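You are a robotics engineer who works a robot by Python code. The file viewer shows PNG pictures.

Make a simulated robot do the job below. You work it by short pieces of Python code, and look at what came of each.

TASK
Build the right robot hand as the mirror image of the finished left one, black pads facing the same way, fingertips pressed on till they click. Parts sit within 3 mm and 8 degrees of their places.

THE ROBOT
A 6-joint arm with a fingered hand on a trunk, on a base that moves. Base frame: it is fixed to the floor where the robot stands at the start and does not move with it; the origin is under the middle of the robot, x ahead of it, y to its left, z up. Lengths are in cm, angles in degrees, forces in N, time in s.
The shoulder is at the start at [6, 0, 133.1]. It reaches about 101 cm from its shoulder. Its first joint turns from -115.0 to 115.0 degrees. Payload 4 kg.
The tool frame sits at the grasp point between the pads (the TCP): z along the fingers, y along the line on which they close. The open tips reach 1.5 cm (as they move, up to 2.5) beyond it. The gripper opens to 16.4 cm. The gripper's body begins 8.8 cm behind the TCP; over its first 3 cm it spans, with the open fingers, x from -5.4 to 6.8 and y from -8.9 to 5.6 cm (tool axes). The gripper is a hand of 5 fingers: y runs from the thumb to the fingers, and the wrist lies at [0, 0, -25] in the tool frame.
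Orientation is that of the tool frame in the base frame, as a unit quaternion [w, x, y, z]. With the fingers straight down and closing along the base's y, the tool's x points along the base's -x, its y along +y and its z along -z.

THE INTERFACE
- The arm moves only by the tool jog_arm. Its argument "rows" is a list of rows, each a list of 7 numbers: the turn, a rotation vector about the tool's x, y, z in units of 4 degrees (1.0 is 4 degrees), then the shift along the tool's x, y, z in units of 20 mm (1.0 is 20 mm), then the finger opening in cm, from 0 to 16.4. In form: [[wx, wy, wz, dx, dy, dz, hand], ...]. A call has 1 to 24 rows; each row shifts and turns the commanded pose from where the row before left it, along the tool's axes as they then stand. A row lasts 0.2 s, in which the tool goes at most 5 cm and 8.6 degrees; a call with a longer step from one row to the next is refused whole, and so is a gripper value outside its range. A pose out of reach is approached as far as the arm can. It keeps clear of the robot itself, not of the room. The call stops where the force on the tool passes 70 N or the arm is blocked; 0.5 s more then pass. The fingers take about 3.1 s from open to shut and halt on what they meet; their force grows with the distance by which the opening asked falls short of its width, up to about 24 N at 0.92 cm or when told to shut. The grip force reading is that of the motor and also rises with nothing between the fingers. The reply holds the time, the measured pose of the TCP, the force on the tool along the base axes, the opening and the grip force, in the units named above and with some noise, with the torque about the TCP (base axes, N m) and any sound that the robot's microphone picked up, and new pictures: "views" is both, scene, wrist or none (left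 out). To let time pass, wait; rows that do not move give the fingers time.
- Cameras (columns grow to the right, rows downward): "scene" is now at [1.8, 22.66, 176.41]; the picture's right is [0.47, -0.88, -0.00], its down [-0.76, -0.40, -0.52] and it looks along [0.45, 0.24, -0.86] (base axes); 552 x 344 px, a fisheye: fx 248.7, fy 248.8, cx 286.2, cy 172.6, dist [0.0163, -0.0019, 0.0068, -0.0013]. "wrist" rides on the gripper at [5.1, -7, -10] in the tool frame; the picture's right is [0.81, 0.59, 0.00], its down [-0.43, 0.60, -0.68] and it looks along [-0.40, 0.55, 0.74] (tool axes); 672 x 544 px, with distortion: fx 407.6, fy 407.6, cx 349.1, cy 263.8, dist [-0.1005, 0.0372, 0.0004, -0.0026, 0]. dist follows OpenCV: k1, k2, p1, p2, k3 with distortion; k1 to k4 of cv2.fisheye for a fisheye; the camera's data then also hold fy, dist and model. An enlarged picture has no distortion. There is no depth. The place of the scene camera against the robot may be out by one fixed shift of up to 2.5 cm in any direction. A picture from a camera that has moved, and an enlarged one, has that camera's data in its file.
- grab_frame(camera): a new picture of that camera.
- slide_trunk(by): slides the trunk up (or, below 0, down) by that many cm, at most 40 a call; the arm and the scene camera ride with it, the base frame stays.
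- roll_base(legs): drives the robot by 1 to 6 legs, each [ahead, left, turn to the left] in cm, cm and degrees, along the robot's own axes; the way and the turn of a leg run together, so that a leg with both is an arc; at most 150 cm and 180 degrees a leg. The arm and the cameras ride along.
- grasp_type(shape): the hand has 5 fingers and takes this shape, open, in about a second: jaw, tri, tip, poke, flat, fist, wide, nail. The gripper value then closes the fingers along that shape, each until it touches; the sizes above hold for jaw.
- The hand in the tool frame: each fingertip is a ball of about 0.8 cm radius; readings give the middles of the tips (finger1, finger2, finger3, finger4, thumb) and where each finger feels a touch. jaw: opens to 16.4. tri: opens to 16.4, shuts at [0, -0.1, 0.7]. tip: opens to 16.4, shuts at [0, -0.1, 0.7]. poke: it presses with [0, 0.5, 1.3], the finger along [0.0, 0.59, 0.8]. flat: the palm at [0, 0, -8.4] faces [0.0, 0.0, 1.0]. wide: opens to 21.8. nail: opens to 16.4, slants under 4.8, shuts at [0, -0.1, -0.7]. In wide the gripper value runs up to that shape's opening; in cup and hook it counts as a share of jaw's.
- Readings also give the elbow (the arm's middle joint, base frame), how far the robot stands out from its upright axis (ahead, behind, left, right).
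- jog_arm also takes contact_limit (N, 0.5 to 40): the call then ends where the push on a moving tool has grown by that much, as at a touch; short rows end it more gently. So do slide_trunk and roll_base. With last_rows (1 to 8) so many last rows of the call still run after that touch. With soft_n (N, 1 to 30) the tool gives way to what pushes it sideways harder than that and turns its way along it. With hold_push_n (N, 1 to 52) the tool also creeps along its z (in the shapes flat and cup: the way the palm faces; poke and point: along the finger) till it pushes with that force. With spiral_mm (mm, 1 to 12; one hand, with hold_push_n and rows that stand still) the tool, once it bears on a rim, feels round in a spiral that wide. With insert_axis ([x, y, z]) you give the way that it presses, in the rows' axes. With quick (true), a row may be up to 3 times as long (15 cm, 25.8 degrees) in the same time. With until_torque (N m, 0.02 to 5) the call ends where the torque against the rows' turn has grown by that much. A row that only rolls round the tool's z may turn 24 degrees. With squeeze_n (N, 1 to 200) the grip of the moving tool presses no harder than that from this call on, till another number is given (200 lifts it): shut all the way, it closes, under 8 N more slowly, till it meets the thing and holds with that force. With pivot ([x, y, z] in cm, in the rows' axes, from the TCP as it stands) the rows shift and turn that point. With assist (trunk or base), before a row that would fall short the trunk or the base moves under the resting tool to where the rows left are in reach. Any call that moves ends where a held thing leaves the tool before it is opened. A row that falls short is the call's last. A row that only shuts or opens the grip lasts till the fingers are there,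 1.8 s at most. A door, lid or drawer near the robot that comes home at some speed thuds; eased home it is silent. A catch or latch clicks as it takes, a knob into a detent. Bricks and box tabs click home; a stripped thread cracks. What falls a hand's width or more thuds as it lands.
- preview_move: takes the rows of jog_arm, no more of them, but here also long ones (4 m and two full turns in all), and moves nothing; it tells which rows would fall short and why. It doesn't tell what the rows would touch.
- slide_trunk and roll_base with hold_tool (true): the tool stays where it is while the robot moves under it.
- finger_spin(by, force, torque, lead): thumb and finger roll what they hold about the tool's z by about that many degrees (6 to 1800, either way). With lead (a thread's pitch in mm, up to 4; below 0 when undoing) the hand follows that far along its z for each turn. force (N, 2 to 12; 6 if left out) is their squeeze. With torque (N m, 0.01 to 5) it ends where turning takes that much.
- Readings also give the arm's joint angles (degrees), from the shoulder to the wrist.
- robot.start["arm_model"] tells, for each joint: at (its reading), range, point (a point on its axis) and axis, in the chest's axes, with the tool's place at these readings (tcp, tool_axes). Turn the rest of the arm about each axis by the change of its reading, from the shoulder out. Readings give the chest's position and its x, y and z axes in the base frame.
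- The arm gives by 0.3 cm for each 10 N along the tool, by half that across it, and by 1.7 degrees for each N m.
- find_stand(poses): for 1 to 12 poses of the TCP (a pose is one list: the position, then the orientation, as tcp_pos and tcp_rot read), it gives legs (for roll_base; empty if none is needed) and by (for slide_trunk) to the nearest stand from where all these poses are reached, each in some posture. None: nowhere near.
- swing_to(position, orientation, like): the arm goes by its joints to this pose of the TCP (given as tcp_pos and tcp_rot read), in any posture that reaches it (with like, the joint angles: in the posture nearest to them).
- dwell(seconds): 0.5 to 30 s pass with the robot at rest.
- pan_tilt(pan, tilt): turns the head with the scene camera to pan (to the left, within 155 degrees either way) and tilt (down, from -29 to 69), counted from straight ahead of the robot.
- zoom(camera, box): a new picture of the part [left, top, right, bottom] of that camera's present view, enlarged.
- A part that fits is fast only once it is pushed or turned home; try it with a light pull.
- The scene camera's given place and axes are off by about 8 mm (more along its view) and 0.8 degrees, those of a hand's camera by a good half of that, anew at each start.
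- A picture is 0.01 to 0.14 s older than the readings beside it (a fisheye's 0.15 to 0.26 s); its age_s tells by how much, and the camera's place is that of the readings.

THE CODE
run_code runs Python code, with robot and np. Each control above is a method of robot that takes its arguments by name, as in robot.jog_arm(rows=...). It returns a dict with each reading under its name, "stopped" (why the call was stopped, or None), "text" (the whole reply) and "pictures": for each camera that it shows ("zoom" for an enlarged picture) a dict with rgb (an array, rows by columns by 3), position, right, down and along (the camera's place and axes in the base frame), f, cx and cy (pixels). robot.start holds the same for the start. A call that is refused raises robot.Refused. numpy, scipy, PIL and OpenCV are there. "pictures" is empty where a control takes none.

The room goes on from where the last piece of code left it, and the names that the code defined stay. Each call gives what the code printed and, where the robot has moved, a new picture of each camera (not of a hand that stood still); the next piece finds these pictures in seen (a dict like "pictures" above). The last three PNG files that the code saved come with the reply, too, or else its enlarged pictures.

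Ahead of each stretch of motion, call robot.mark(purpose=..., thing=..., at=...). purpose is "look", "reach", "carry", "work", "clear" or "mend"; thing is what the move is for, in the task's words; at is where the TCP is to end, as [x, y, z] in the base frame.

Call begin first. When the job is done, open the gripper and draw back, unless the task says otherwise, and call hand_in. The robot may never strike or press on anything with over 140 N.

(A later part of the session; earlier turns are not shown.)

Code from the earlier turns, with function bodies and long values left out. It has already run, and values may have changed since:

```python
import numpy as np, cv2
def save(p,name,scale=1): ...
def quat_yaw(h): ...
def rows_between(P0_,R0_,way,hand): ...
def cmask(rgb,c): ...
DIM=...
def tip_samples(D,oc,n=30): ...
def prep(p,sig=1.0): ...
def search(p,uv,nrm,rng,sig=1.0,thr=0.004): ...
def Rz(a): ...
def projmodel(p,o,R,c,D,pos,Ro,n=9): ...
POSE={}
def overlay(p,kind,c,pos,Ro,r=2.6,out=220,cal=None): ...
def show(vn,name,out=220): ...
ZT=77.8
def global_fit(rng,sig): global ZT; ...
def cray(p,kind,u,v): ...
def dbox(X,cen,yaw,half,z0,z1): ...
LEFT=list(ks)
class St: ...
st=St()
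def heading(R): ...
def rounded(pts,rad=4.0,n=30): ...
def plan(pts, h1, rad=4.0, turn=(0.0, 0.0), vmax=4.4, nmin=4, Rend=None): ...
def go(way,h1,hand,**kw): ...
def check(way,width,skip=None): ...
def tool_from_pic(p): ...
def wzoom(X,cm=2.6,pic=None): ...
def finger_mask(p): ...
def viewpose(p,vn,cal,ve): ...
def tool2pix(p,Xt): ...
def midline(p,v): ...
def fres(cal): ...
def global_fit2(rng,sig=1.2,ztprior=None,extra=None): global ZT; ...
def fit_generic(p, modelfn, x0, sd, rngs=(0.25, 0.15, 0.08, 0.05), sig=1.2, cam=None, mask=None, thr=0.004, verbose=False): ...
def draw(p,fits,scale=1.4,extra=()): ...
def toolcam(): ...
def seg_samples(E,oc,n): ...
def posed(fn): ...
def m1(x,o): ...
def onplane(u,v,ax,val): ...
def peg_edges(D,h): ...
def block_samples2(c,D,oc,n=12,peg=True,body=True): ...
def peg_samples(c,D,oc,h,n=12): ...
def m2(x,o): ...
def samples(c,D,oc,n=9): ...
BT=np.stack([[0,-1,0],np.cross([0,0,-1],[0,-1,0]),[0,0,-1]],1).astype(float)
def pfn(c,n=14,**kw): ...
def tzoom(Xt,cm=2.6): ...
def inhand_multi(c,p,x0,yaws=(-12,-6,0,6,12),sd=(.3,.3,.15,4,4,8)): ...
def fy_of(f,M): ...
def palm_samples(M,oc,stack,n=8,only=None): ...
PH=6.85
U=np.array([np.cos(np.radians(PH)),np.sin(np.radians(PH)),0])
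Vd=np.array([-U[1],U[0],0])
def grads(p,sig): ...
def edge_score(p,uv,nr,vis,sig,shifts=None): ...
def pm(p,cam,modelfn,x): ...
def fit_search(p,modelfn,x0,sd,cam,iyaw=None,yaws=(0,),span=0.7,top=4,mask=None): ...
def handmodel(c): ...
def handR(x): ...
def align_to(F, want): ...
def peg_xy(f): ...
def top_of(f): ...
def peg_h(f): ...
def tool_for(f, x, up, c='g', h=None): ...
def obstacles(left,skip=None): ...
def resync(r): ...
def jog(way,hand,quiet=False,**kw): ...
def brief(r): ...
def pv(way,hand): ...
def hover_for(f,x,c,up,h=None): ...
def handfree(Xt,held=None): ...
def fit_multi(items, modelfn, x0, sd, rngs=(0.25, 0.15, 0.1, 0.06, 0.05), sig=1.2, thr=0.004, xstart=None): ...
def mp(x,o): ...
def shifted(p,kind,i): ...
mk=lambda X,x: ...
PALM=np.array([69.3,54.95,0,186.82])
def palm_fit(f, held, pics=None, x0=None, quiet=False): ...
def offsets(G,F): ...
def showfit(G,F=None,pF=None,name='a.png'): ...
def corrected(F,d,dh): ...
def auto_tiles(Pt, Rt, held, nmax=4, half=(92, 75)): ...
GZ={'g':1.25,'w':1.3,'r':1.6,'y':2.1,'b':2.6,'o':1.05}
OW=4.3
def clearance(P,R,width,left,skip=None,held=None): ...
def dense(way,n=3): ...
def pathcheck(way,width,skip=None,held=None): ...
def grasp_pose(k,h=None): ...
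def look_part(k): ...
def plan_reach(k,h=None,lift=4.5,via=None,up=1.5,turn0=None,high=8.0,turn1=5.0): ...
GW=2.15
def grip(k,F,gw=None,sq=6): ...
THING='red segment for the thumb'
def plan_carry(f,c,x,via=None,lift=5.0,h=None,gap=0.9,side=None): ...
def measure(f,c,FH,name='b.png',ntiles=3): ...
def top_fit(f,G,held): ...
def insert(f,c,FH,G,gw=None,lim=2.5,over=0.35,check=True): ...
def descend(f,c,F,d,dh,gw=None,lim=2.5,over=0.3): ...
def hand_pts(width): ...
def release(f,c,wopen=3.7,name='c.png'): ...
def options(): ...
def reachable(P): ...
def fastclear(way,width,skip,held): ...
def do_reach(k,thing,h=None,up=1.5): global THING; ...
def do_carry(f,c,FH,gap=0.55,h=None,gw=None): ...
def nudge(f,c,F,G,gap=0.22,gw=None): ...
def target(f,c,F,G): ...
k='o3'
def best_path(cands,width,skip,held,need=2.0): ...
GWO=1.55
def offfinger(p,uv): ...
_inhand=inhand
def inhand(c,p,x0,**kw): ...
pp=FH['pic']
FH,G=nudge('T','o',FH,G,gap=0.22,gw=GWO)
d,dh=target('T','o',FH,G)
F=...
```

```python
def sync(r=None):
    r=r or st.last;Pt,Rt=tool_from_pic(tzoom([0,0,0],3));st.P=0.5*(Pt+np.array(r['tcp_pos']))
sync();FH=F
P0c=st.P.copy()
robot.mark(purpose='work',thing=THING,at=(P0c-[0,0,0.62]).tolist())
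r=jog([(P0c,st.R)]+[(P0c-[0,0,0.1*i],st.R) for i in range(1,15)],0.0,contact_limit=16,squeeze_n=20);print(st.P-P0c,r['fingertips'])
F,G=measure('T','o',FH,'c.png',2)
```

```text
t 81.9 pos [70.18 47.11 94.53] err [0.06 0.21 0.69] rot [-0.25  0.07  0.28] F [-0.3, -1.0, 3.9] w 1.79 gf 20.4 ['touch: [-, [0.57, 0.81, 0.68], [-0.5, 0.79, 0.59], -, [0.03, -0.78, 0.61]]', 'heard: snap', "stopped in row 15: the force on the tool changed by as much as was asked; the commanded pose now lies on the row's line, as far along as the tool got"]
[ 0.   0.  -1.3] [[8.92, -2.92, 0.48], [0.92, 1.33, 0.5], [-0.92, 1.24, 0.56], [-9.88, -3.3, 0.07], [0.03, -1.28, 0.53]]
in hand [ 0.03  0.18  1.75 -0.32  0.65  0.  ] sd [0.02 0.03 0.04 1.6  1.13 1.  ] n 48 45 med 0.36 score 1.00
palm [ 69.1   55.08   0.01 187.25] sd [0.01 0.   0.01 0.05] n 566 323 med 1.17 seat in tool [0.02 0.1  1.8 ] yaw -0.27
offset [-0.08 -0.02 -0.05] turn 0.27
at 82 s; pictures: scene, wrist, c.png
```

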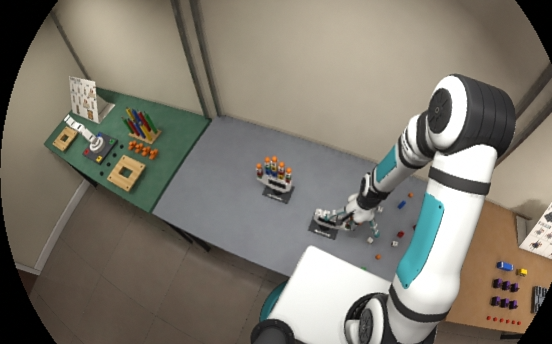

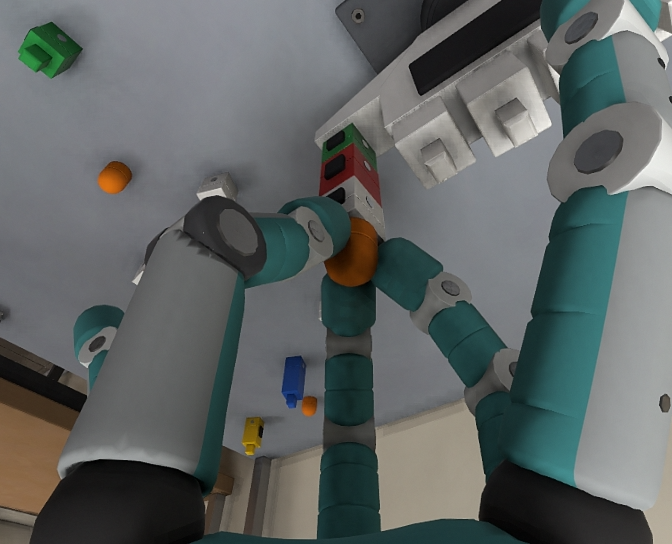

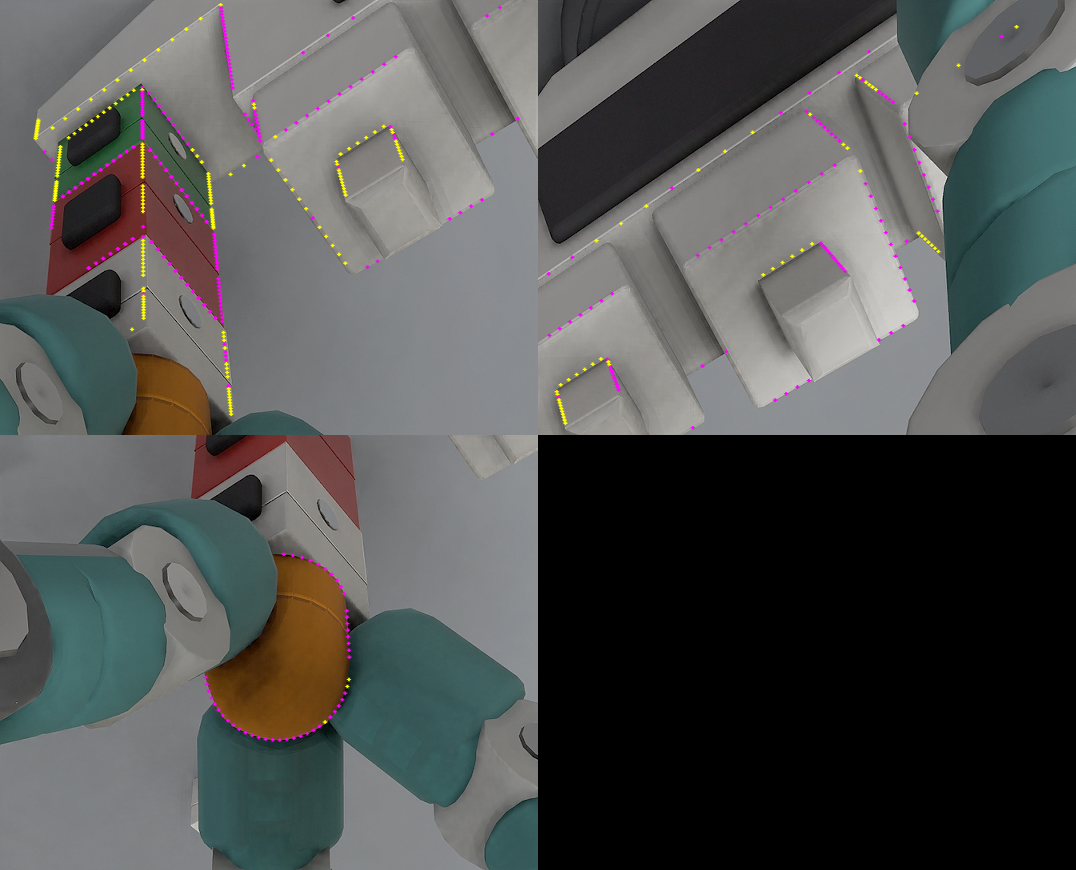

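```python
FH=F;release('T','o',wopen=3.4)
BT0=BT.copy();REV=0
def setrev(v):
    global BT,REV,GW
    REV=v;BT=(Rz(180)@BT0) if v else BT0.copy();GW=1.92 if v else 2.17
wrap=lambda a:(a+180)%360-180
def branch(h,P):
    az=np.degrees(np.arctan2(P[1]-35.05,P[0]-36.5));return az+wrap(h-az)
_heading=lambda R: float(np.degrees(np.arctan2(R[1,1],R[0,1])))
def heading(R,P=None): return float(branch(_heading(R),st.P if P is None else P))
def grasp_pose(k,h=None,rev=None):
    rev=REV if rev is None else rev
    if h is None: h=POSE[k][2]-180+180*rev
    h=branch(h,POSE[k]);R=quat_yaw(h)
    return np.r_[POSE[k][:2],ZT]-R@np.array([0,YOFF(k[0],rev),GZ[k[0]]+0.65]),h
YOFF=lambda c,rev:0.1 if c=='o' else (-0.08 if rev else 0.0)
GZ.update(g=1.22,w=1.25,r=1.55,y=2.0,b=2.4)
def look_part(k):
    c=k[0];x0=np.r_[st.R.T@(np.r_[POSE[k][:2],ZT]-st.P),0,0,0 if c=='o' else wrap(st.h-(POSE[k][2]-180+180*REV))]
    p=tzoom([0,0,x0[2]-0.5*(DIM['oH'] if c=='o' else DIM[c]+1.0)],{'b':3.3,'y':3.1}.get(c,2.7))
    F=inhand(c,p,x0,sd=(.3,.3,.12,.3,.3,4),yaws=(-4,0,4),span=0.6);return p,F
_palm_fit=palm_fit
def palm_fit(f,held,**kw):
    q=kw.get('quiet');kw['quiet']=True;G=_palm_fit(f,held,**kw);G['yaw']=wrap(G['yaw']-180*REV)
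    if not q: print('palm',G['x'],'n',G['n'],G['inl'],'med %.2f'%G['med'],'seat in tool',G['seat'],'yaw %.2f'%G['yaw'])
    return G
def do_carry(f,c,FH,gap=0.55,h=None,gw=None):
    gw=gw or GW;x=FH['x'];Ph,Rh=hover_for(f,x,c,peg_h(f)+gap,h);hh=heading(Rh,Ph)
    cands=[];dirn=(st.P-Ph)*[1,1,0];dirn/=np.linalg.norm(dirn)
    for lift in (4.5,7,10):
        for via in (None,-6*Vd,-6*Vd-3*U,-11*Vd-1*U,-14*Vd+3*U,7*dirn,13*dirn,19*dirn):
            for high in (2.5,4.5,7):
                B=Ph+[0,0,high];pts=[st.P+[0,0,lift]]+([] if via is None else [B+via])+[B,Ph]
                way=plan(pts,hh,rad=[3.5]+([] if via is None else [6])+[2.5],turn=(lift*0.7,high+1),vmax=4.2);way+=[way[-1]]*2;cands.append(way)
    cost,bad,L,way,c_=best_path(cands,2.3,[],(c,x))
    Ps,Rs=tool_for(f,x*[1,1,1,0,0,1],0,c,h)
    print(len(way),'rows, heading %.1f'%hh,'len %.0f'%L,'bad %.2f'%bad,c_[2::3].round(1),'seated',clearance(Ps,Rs,2.3,LEFT,['f'+f,'p'+f,'k'+f]),clearance(Ps,Rs,3.7,LEFT,['f'+f,'p'+f,'k'+f]))
    if bad>0.5 or c_.min()<-0.05 or not pv(way,gw): print('NOT MOVED');return None,None
    robot.mark(purpose='carry',thing=THING,at=Ps.tolist())
    r=go(way,hh,gw)
    if 'out of reach' in r['text'] or r['stopped']: return None,None
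    return measure(f,c,FH)
def pv(way,hand):
    w2_=way if len(way)<=24 else [way[int(round(i))] for i in np.linspace(0,len(way)-1,24)]
    t=robot.preview_move(rows=rows_between(st.P,st.R,w2_,hand))['text'];ok=t.startswith('every row')
    if not ok: print('PREVIEW',t[:300])
    return ok
def go(way,h1,hand,**kw):
    hand=[hand]*len(way) if not hasattr(hand,'__len__') else hand
    if len(way)>24:
        n=len(way)-24 if len(way)>36 else len(way)-12
        r=jog(way[:n],hand[:n],**kw)
        if r['stopped'] or 'out of reach' in r['text']: return r
        way=way[n:];hand=hand[n:]
    r=jog(way,hand,**kw);st.h=heading(st.R);return r
def options():
    for k in LEFT:
        if k[0]=='o': print(k,[(h,clearance(grasp_pose(k,h)[0],quat_yaw(h),OW,LEFT,k)[0]) for h in range(-30,170,15)])
        else: print(k,[(rev,round(grasp_pose(k,None,rev)[1]),clearance(grasp_pose(k,None,rev)[0],quat_yaw(grasp_pose(k,None,rev)[1]),OW,LEFT,k)) for rev in(0,1)])
options()
```

```text
t 83.9 pos [70.19 47.16 94.55] err [0.07 0.26 0.71] rot [-0.16 -0.01  0.28] F [-0.2, -0.1, 0.0] w 3.43 gf 0.1 ['mean force: [0.02, 0.05, 0.75]']
in hand [0.   0.09 1.77 0.34 0.57 0.08] sd [0.02 0.03 0.05 1.32 1.1  4.  ] n 66 66 med 0.28 score 1.00
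released: seat minus mouth [-0.02 -0.02 -0.08] -1.4286306720956432e-09
w2 [(0, -82, (2.48, 'w3')), (1, 98, (4.28, 'b1'))]
w3 [(0, 75, (-0.03, 'g3')), (1, -105, (1.65, 'o4'))]
w4 [(0, -77, (0.23, 'r2')), (1, 103, (2.09, 'r2'))]
w5 [(0, -162, (3.74, 'b2')), (1, 18, (0.65, 'b2'))]
b1 [(0, 163, (2.93, 'y2')), (1, -17, (-0.86, 'r1'))]
b2 [(0, -125, (2.06, 'w5')), (1, 55, (0.86, 'o5'))]
y1 [(0, -108, (1.52, 'y2')), (1, 72, (1.47, 'y2'))]
y2 [(0, 3, (1.86, 'y1')), (1, -177, (1.73, 'y1'))]
r1 [(0, 41, (-0.03, 'r2')), (1, -139, (-1.0, 'y2'))]
r2 [(0, -102, (1.12, 'b1')), (1, 78, (0.49, 'r1'))]
g1 [(0, -125, (3.63, 'r1')), (1, 55, (1.5, 'y2'))]
g3 [(0, 9, (2.4, 'o4')), (1, -171, (3.76, 'o4'))]
o1 [(-30, 0.83), (-15, 0.72), (0, 0.92), (15, -0.2), (30, -1.27), (45, -1.37), (60, -0.08), (75, 2.17), (90, 2.05), (105, 1.22), (120, 0.87), (135, 0.53), (150, 1.13), (165, -1.45)]
o2 [(-30, -0.55), (-15, -2.44), (0, -2.35), (15, -1.21), (30, -2.23), (45, -1.4), (60, 0.68), (75, -1.22), (90, 0.76), (105, -0.39), (120, -0.98), (135, 0.15), (150, 1.17), (165, 0.7)]
o4 [(-30, 1.91), (-15, 2.2), (0, 1.59), (15, 1.06), (30, 0.57), (45, -0.88), (60, 0.43), (75, -1.1), (90, -0.12), (105, 1.56), (120, 2.05), (135, 2.38), (150, 0.58), (165, 0.29)]
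o5 [(-30, 1.81), (-15, 1.6), (0, 0.44), (15, 0.34), (30, 0.83), (45, 1.97), (60, 1.68), (75, -0.49), (90, -0.82), (105, 0.94), (120, 2.39), (135, 0.94), (150, 0.12), (165, 0.37)]
at 84 s; pictures: scene, wrist, c.png
```

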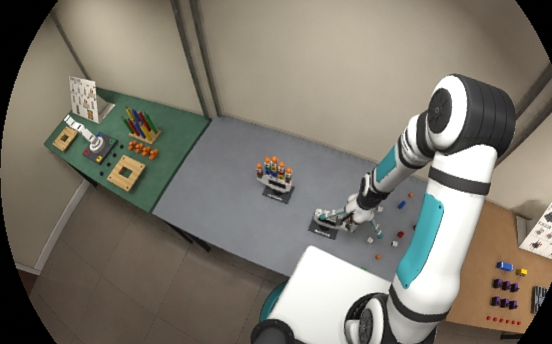

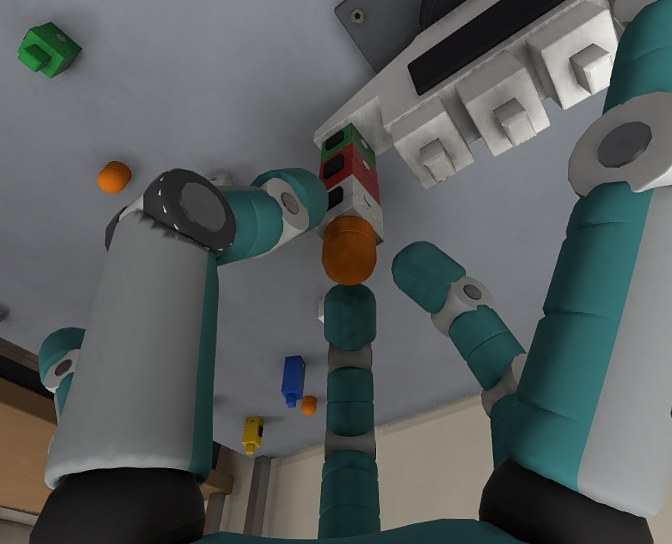

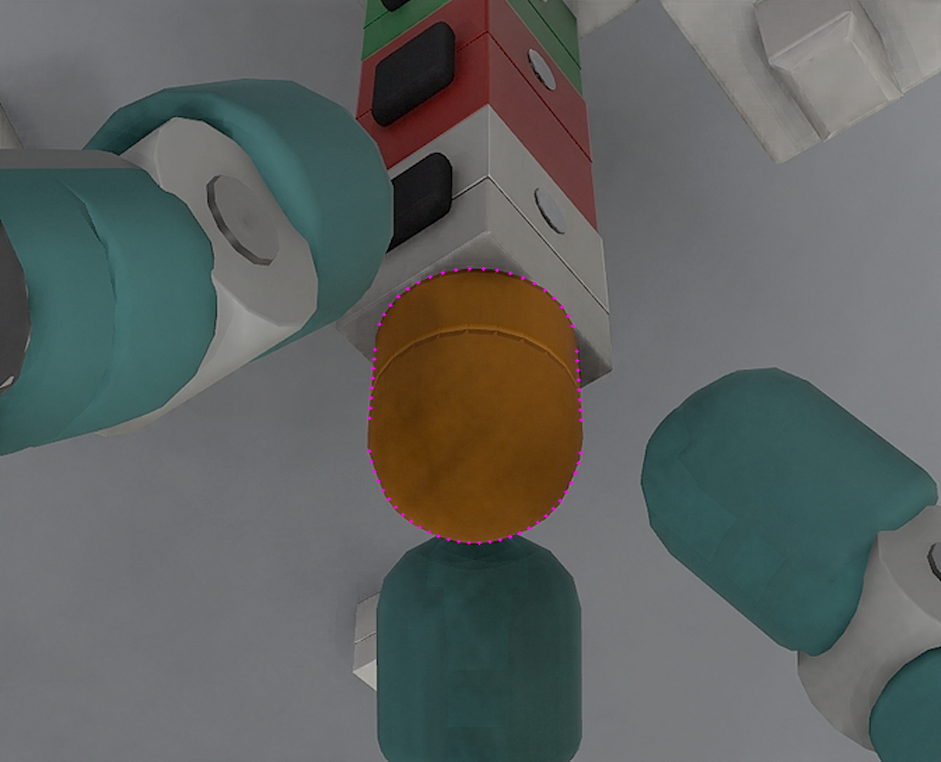

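```python
setrev(1);st.h=heading(st.R)
k='r2';F=do_reach(k,'red segment for the little finger')
```

```text
15 rows, heading 78.2 len 37 bad 0.00 [0.4 2.6 3.1 3.8 3.9 4.6 7.1 9.  9.  9.  4.3 2.3 1.  0.5 0.5] at grasp (0.49, 'r1')
t 87.6 pos [80.09 22.76 81.39] err [ 0.14 -0.3  -0.2 ] rot [ 0.02  0.23 -0.25] F [0.3, -0.2, -0.9] w 4.31 gf 0.1 []
in hand [ 0.08  0.18  3.62 -0.22 -0.34  0.24] sd [0.01 0.02 0.03 0.18 0.14 0.21] n 208 175 med 0.51 score 0.91
at 88 s; pictures: scene, wrist, a.png
```

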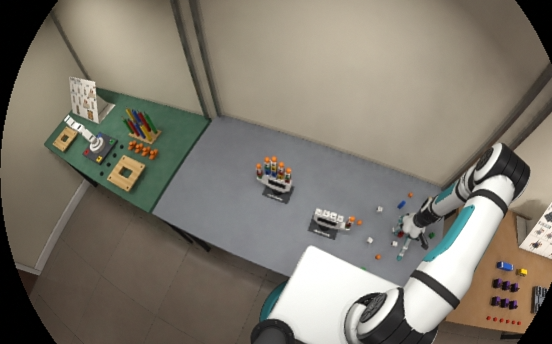

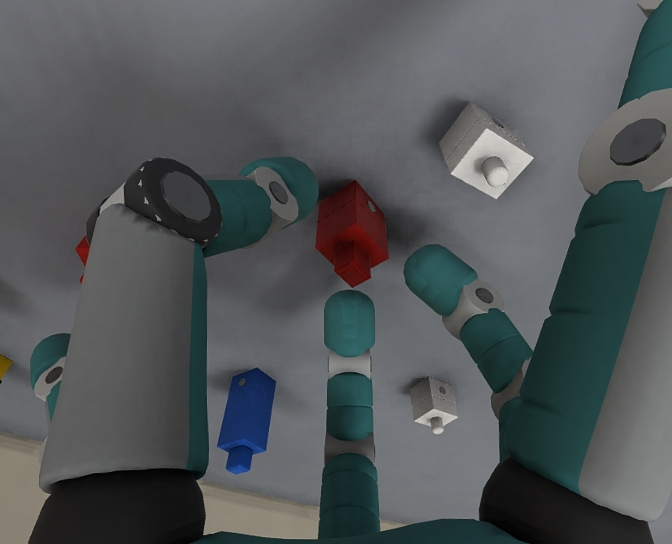

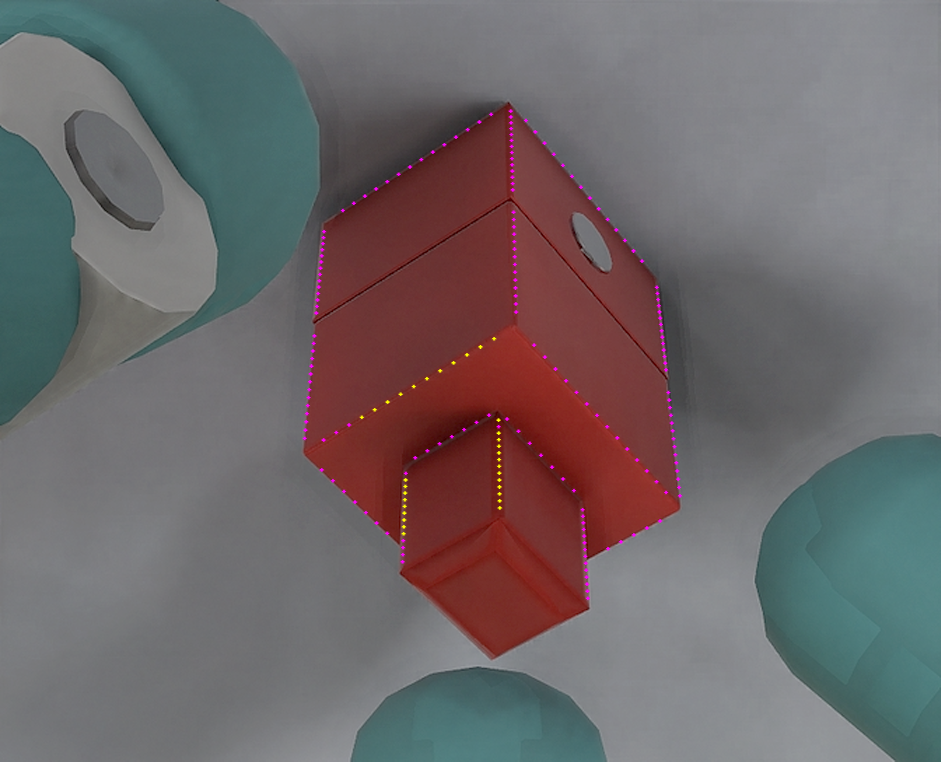

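```python
def partpic(c,zt_): return tzoom([0,0,zt_-0.5*(DIM['oH'] if c=='o' else DIM[c]+1.0)],{'b':3.6,'y':3.3}.get(c,2.8))
def grip(k,F,gw=None,sq=6,tol=0.075):
    c=k[0];gw=gw or GW;zt_=GZ[c]+0.65;y0=YOFF(c,REV)
    if c=='o': F['x'][5]=0
    Pn,hn=align_to(F,[0,y0,zt_]);Rn=quat_yaw(hn);dz=st.P[2]-Pn[2]
    assert np.linalg.norm((Pn-st.P)[:2])<0.7 and F['score']>0.6
    robot.mark(purpose='reach',thing=THING,at=Pn.tolist())
    way=[(Pn+[0,0,dz*a],Rn) for a in (0.65,0.2,0)]
    if c=='o': r=jog(way+[(Pn,Rn)]*2,[OW,3.9,3.3,gw,gw],squeeze_n=sq);st.h=hn
    else:
        r=jog(way+[(Pn,Rn)],[OW,3.9,3.4,3.4],squeeze_n=sq,quiet=True);st.h=hn
        F=inhand(c,partpic(c,zt_),[0,y0,zt_,0,0,0],sd=(.2,.2,.1,.3,.3,3),yaws=(-3,0,3),span=0.35)
        if abs(F['x'][0])>tol or abs(F['x'][5])>1.5:
            Pn,hn=align_to(F,[0.2*F['x'][0],F['x'][1],F['x'][2]]);Rn=quat_yaw(hn);print('recentre')
            r=jog([(Pn,Rn),(Pn,Rn),(Pn,Rn)],[3.0,gw,gw]);st.h=hn
        else: r=jog([(Pn,Rn)]*2,gw)
    print(r['fingertips']);p=partpic(c,zt_)
    F=inhand(c,p,[0,y0,F['x'][2] if c!='o' else zt_,0,0,0],sd=(.2,.2,.08,1.5,1.5,6),yaws=np.arange(-20,21,4),span=0.5);F['pic']=p
    LEFT.remove(k);save(draw(p,[F]),'a.png');return F
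FH=grip(k,F)
```

```text
in hand [-0.01 -0.14  2.2  -0.2  -0.27  0.29] sd [0.01 0.02 0.03 0.2  0.17 0.23] n 183 153 med 0.55 score 0.88
t 90.4 pos [79.97 23.16 80.12] err [ 0.05 -0.17 -0.05] rot [ 0.02  0.23 -0.01] F [0.0, 1.1, 0.0] w 2.19 gf 6.3 ['mean force: [0.12, -0.07, 0.09]', 'touch: [-, [0.65, 0.95, 0.54], [-0.68, 0.93, 0.57], -, [0.01, -1.27, 0.64]]']
[[10.0, -3.28, -0.05], [1.03, 1.39, 0.53], [-1.02, 1.3, 0.63], [-9.72, -3.19, 0.18], [0.01, -1.83, 0.58]]
in hand [-0.01 -0.16  2.11 -1.12  1.67 -0.08] sd [0.02 0.02 0.04 0.32 0.23 0.28] n 138 124 med 0.51 score 0.75
at 90 s; pictures: scene, wrist, a.png
```

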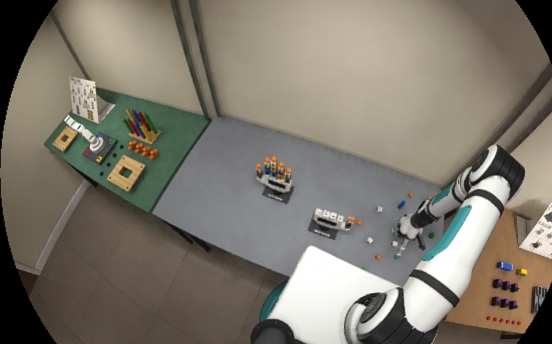

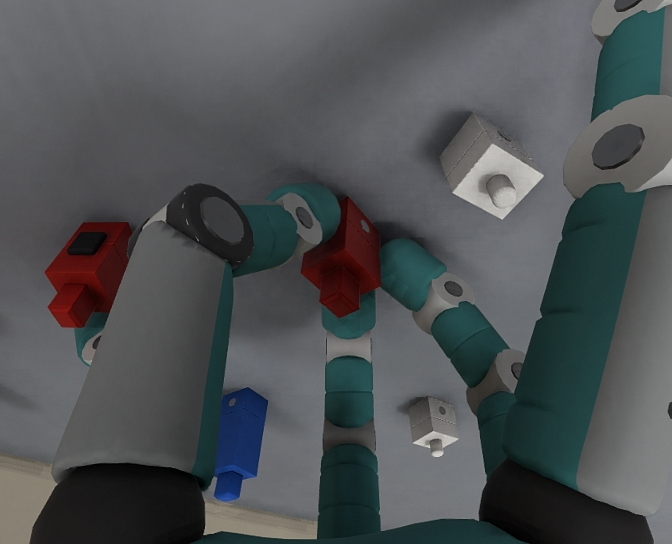

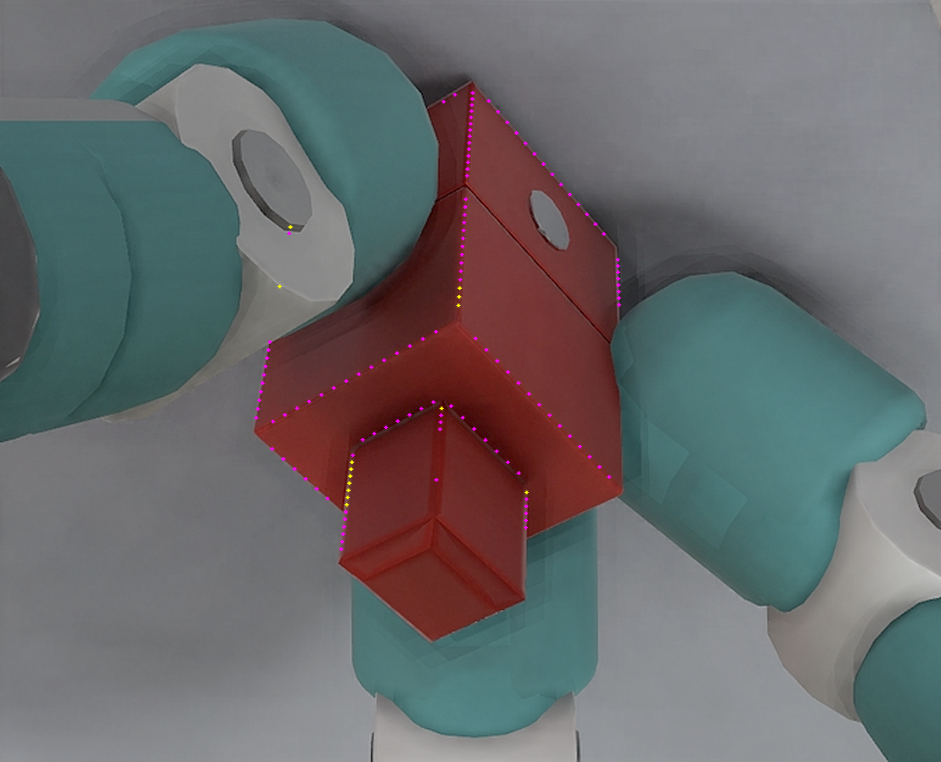

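```python
F,G=do_carry('L','r',FH)
if F is not None: FH=F;d,dh=target('L','r',FH,G);print(st.last['joint angles'],st.last['fingertips'])
```

```text
20 rows, heading 186.7 len 52 bad 0.00 [0.9 2.7 4.5 5.4 9.  9.  6.6 4.9 3.6 2.8 3.1 3.8 5.  7.  4.9 3.1 1.7 0.6 0.6 0.6] seated (0.14, 'kR') (0.42, 'kR')
t 94.5 pos [68.41 59.11 93.62] err [-0.24  0.04 -0.32] rot [-0.33  0.14 -0.25] F [0.0, 1.1, -0.2] w 2.21 gf 6.0 ['mean force: [0.08, 0.06, -0.84]', 'touch: [-, [0.69, 0.93, 0.66], [-0.62, 1.0, 0.63], -, [0.01, -1.23, 0.6]]']
in hand [-0.01 -0.16  2.1  -0.88  1.13 -0.74] sd [0.01 0.02 0.03 0.29 0.22 0.28] n 148 123 med 0.46 score 0.81
palm [ 68.84  55.16  -0.01 186.78] n 404 261 med 1.10 seat in tool [-0.17 -0.08  3.58] yaw -0.41
offset [-0.1   0.13 -1.48] turn -0.34
=> offset [-0.1   0.13 -1.48] turn -0.34
[-37.1, 41.3, 0.0, 124.3, -0.4, 14.5, -149.1] [[8.85, -2.79, 0.53], [1.03, 1.39, 0.53], [-1.02, 1.3, 0.63], [-9.52, -3.07, 0.29], [0.01, -1.83, 0.58]]
at 95 s; pictures: scene, wrist, b.png
```

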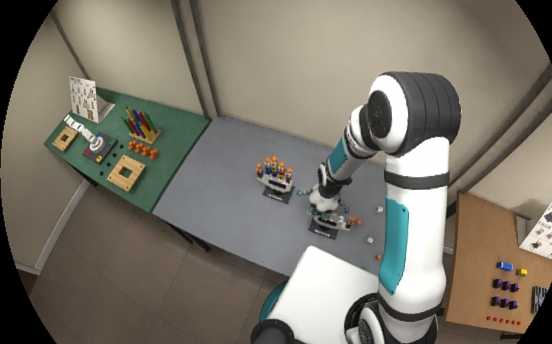

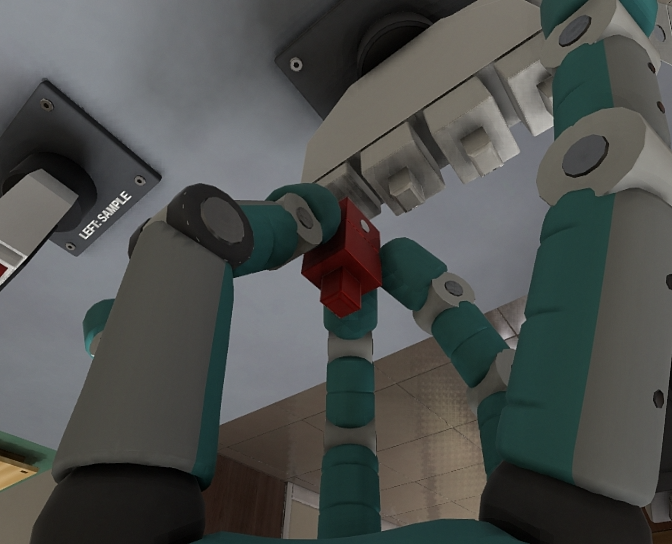

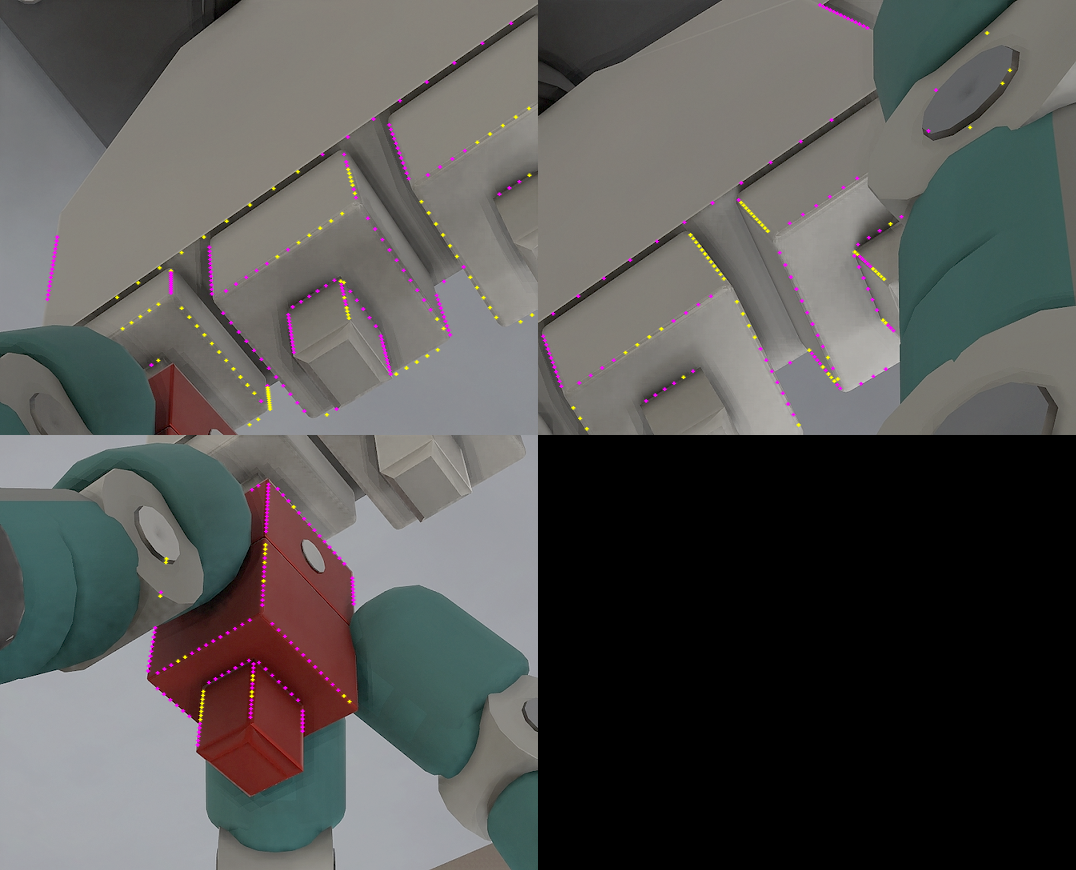

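```python
PALMS={0:np.array([69.22,54.98,0,186.85]),1:np.array([68.86,55.15,0,186.85])}
_setrev=setrev
def setrev(v):
    global PALM
    _setrev(v);PALM=PALMS[v].copy()
setrev(1)
def nudge(f,c,F,d,dh,gap=0.2,gw=None,gain=0.85):
    assert np.linalg.norm(d[:2])<0.8 and abs(dh)<22
    if abs(dh)<0.7: dh=0
    d=d*[gain,gain,1]
    n=max(1,int(np.ceil(abs(dh)/4)));way=[];mouth=st.P+st.R@F['x'][:3];goal=mouth+d+[0,0,peg_h(f)+gap]
    if goal[2]>mouth[2]+0.08:
        mouth[2]=goal[2]+0.1;way.append((mouth-st.R@F['x'][:3],st.R))
    else: goal[2]=min(goal[2],mouth[2])
    for t in np.arange(1,n+1)/n:
        Rn=Rz(dh*t)@st.R;way.append((mouth+(goal-mouth)*t-Rn@F['x'][:3],Rn))
    way+=[way[-1]]*2
    r=jog(way,gw or GW);st.h=heading(st.R);return measure(f,c,F)
def seat_it(f,c,FH,G,d,dh,gw=None,lim=2.8):
    for i in range(2):
        if np.linalg.norm(d[:2])<(0.09 if i==0 else 0.12) and abs(dh)<2.5 and -d[2]<peg_h(f)+0.7: break
        FH,G=nudge(f,c,FH,d,dh,gw=gw);d,dh=target(f,c,FH,G)
    if np.linalg.norm(d[:2])>0.13 or abs(dh)>2.5: print('NOT LOWERED');return FH,G,False
    r,F,G2,Ps=descend(f,c,FH,d*[0.8,0.8,1],dh if abs(dh)>0.8 else 0,gw=gw,lim=lim,over=0.3)
    dd,_=offsets(G2,F);return F,G2,bool(dd[2]>-0.2 and np.linalg.norm(dd[:2])<0.2)
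FH,G,ok=seat_it('L','r',FH,G,d,dh);print(ok)
```

```text
t 95.9 pos [68.47 59.15 93.63] err [-0.09 -0.04 -0.23] rot [-0.41  0.06 -0.25] F [0.1, -0.5, -0.5] w 2.21 gf 5.7 ['mean force: [0.35, -0.02, 0.3]', 'touch: [-, [0.7, 0.83, 0.64], [-0.62, 0.95, 0.57], -, [0.01, -1.27, 0.57]]']
in hand [-0.02 -0.17  2.09 -0.93  1.2   0.15] sd [0.01 0.02 0.03 0.29 0.22 0.27] n 149 123 med 0.45 score 0.81
palm [ 68.91  55.13   0.02 186.84] n 385 231 med 1.02 seat in tool [-0.13 -0.14  3.47] yaw -0.45
offset [-0.04  0.1  -1.38] turn 0.59
=> offset [-0.04  0.1  -1.38] turn 0.59
t 98.8 pos [68.4  59.31 92.21] err [-0.11  0.08  0.  ] rot [-0.33  0.14 -0.25] F [0.4, 0.6, 0.2] w 2.21 gf 6.4 ['touch: [-, [0.65, 0.89, 0.56], [-0.59, 1.01, 0.63], -, [0.0, -1.21, 0.55]]', "stopped in row 11: the force on the tool changed by as much as was asked; the commanded pose now lies on the row's line, as far along as the tool got"]
over seat (commanded) -0.27
in hand [-0.06 -0.15  2.07 -0.1  -0.24 -0.28] sd [0.01 0.02 0.03 0.29 0.2  0.27] n 153 134 med 0.33 score 0.84
palm [ 68.97  55.28   0.03 186.59] n 342 205 med 1.34 seat in tool [-0.08 -0.15  2.09] yaw -0.25
offset [-0.01  0.02 -0.01] turn -0.03
True
at 99 s; pictures: scene, wrist, b.png, c.png
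```

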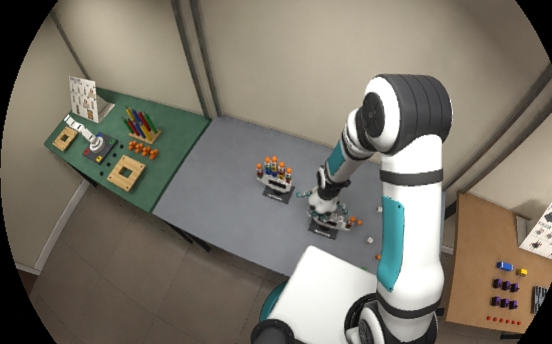

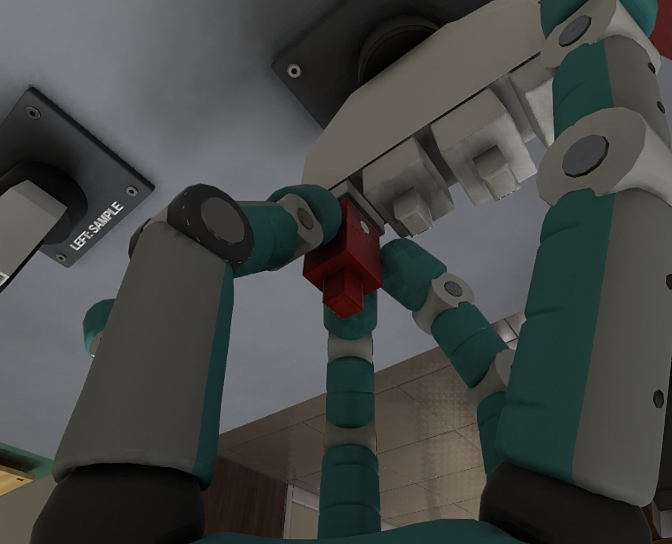

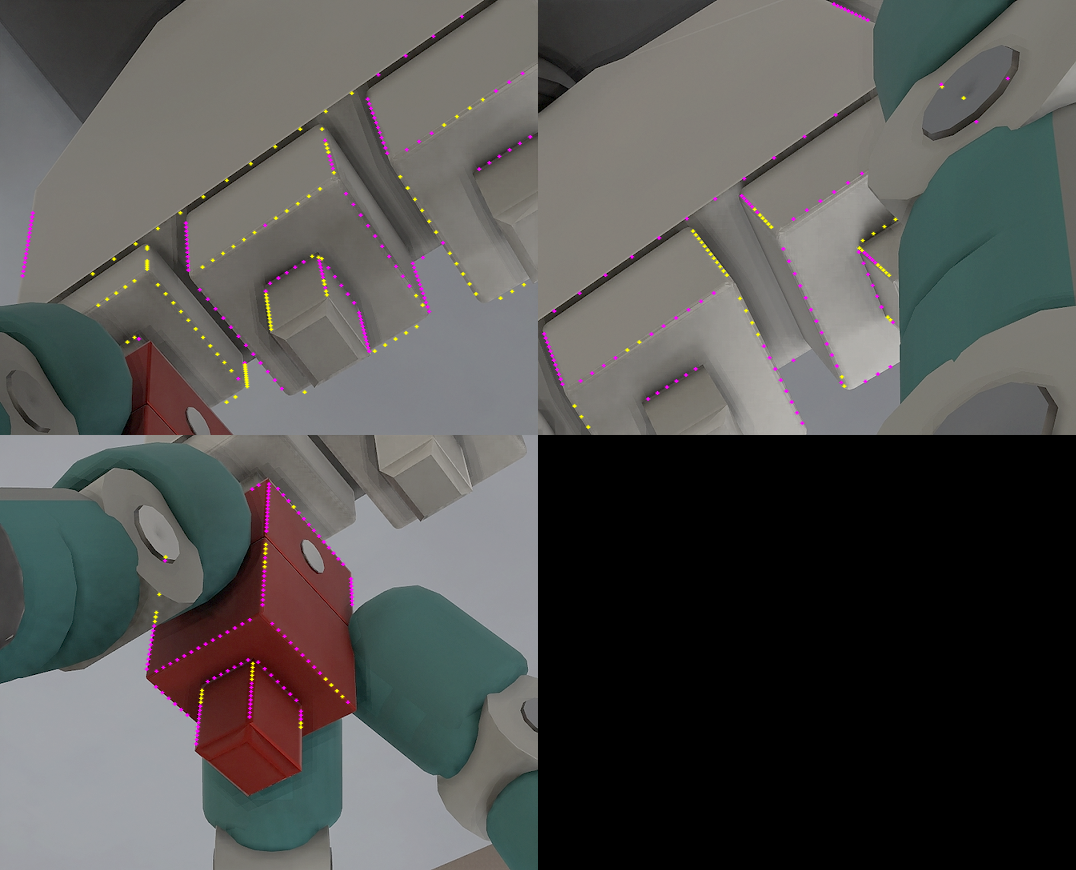

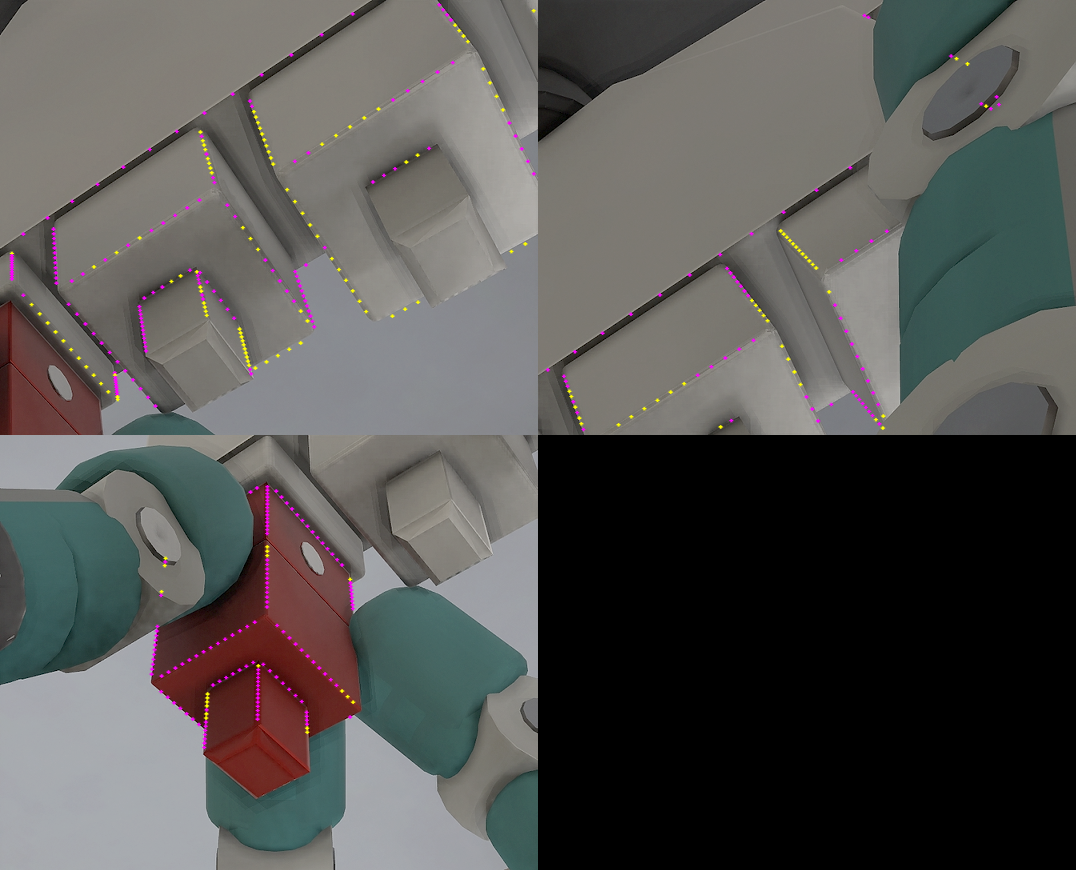

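```python
release('L','r',wopen=3.5)
setrev(0);k='b1';F=do_reach(k,'blue segment for the index finger');print(st.last['joint angles'])
```

```text
t 100.3 pos [68.47 59.15 92.12] err [-0.04 -0.08 -0.09] rot [-0.33  0.14 -0.25] F [0.1, 0.6, 0.4] w 3.54 gf 0.0 ['mean force: [-0.02, 0.43, 0.28]']
in hand [-0.14 -0.19  2.06 -0.15 -0.38  0.19] sd [0.01 0.02 0.03 0.31 0.24 0.25] n 178 170 med 0.40 score 0.93
released: seat minus mouth [-0.01  0.03 -0.01] 0.49770190488690425
15 rows, heading 163.1 len 51 bad 0.00 [0.5 2.  2.8 3.3 2.9 4.5 5.8 9.  9.  9.  4.1 1.8 0.6 0.4 0.4] at grasp (2.93, 'y2')
t 103.6 pos [93.36 26.98 82.34] err [ 0.05  0.15 -0.1 ] rot [-0.07  0.09 -0.3 ] F [-0.1, -0.9, -1.1] w 4.24 gf 0.1 []
in hand [ 0.09  0.08  4.46  0.14 -0.05  0.29] sd [0.01 0.02 0.03 0.15 0.12 0.24] n 195 175 med 0.29 score 0.94
[8.0, 70.4, 0.0, 81.1, 0.1, 28.5, -171.2]
at 104 s; pictures: scene, wrist, c.png, a.png
```

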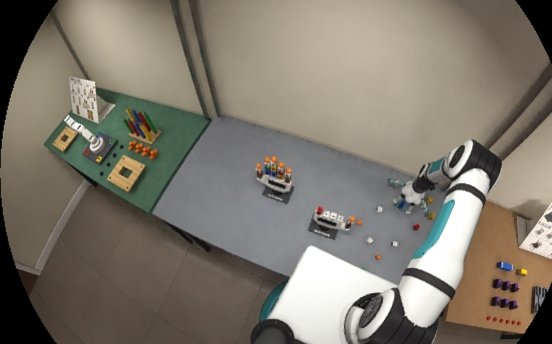

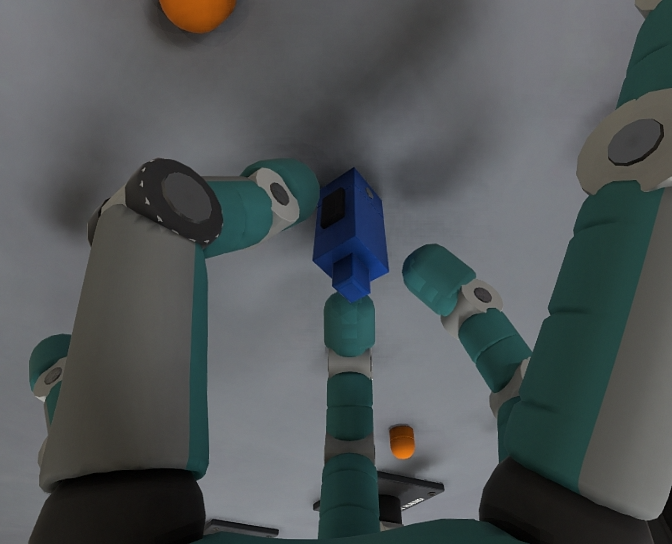

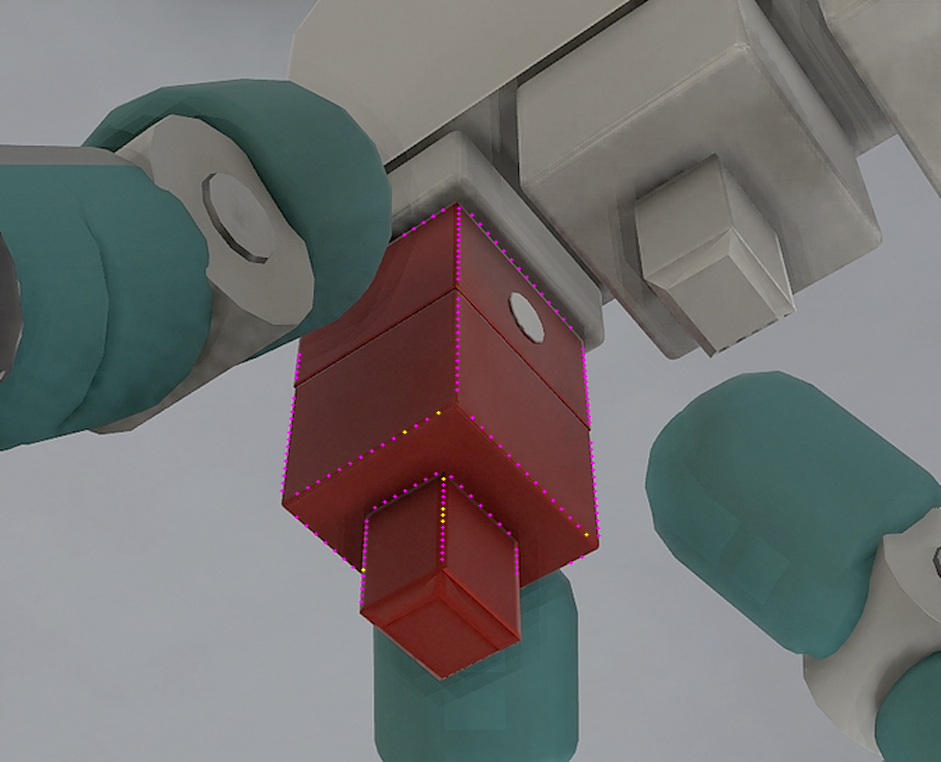

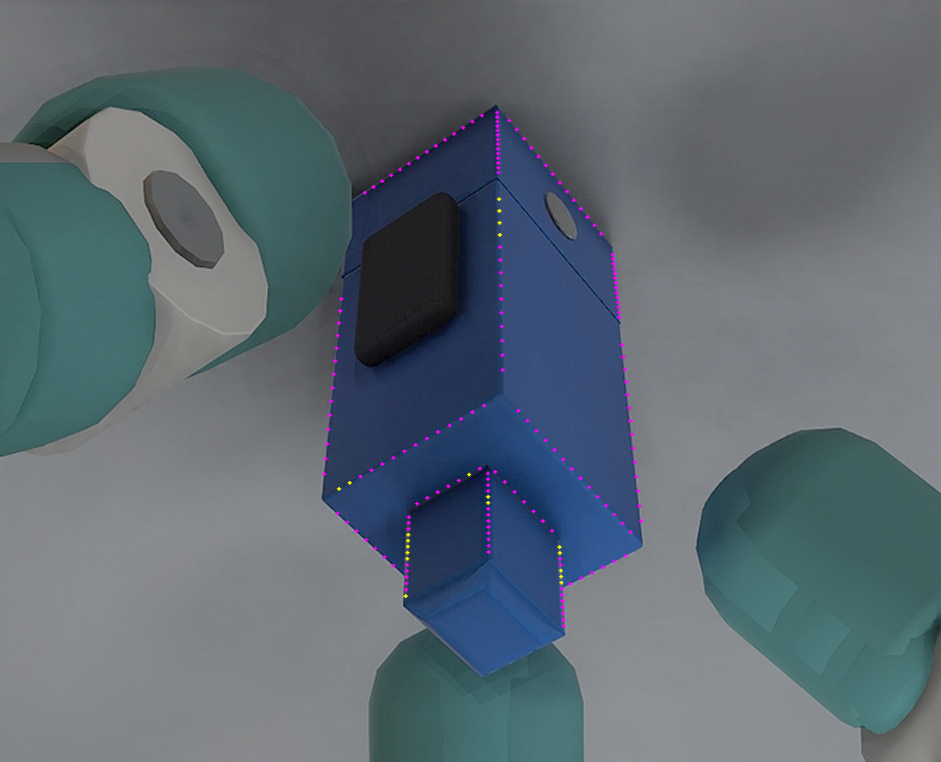

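```python
def pick_and_carry(k,f,F,h=None):
    global FH,G,d,dh
    c=k[0];gw=GWO if c=='o' else GW
    FH=grip(k,F,gw=gw,tol=0.12 if REV else 0.06)
    if FH['score']<0.6 or (c!='o' and (abs(FH['x'][5])>2.8 or abs(FH['x'][0])>0.14)): print('GRIP NOT SQUARE');return False
    F2,G=do_carry(f,c,FH,h=h,gw=gw)
    if F2 is None: return False
    FH=F2;d,dh=target(f,c,FH,G);return True
print(pick_and_carry(k,'I',F))
```

```text
in hand [-0.11 -0.    3.07  0.02 -0.1   0.31] sd [0.02 0.02 0.03 0.18 0.15 0.29] n 175 149 med 0.37 score 0.86
recentre
t 106.6 pos [93.15 26.86 81.  ] err [-0.08  0.   -0.04] rot [ 0.    0.   -0.02] F [0.7, -0.1, -0.1] w 2.31 gf 5.5 ['mean force: [-0.09, -0.02, 0.04]', 'touch: [-, [0.92, 0.83, 0.7], [-0.94, 1.0, 0.58], -, [-0.01, -1.34, 0.6]]']
[[10.0, -3.27, -0.06], [1.09, 1.57, 0.67], [-1.06, 1.62, 0.62], [-9.97, -3.34, -0.14], [0.04, -1.83, 0.64]]
in hand [-0.07  0.03  3.07 -0.14 -1.06 -1.31] sd [0.02 0.02 0.04 0.26 0.2  0.32] n 153 136 med 0.44 score 0.85
26 rows, heading 5.5 len 45 bad 0.00 [3.4 4.9 4.7 5.1 6.5 6.4 9.  9.  9.  9.  9.  9.  9.  5.2 3.9 3.9 4.4 4.2 3.2 2.7 2.5 2.5 1.6 0.6 0.6 0.6] seated (0.87, 'pM') (0.97, 'fT')
t 109.9 pos [80.54 39.69 98.  ] err [-0.08 -0.05 -0.07] rot [-0.11  0.02 -0.21] F [-0.5, 0.2, -0.8] w 2.38 gf 5.0 ['touch: [-, [0.97, 0.91, 0.68], [-0.84, 0.94, 0.61], -, [-0.06, -1.38, 0.63]]']
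t 112.8 pos [69.73 51.18 95.57] err [ 0.05  0.28 -0.07] rot [-0.42  0.22  0.14] F [0.4, -0.4, -0.1] w 2.39 gf 5.2 ['mean force: [0.23, -0.31, -0.28]', 'touch: [-, [0.94, 0.96, 0.57], [-0.94, 0.85, 0.58], -, [-0.08, -1.21, 0.64]]']
in hand [-0.05  0.01  3.06 -1.09 -1.   -1.25] sd [0.01 0.02 0.03 0.25 0.18 0.31] n 149 135 med 0.34 score 0.78
palm [ 69.15  54.91   0.05 186.63] n 638 445 med 1.03 seat in tool [-0.14  0.08  4.77] yaw -1.17
offset [ 0.07 -0.09 -1.71] turn -0.07
=> offset [ 0.07 -0.09 -1.71] turn -0.07
True
at 113 s; pictures: scene, wrist, a.png, b.png
```

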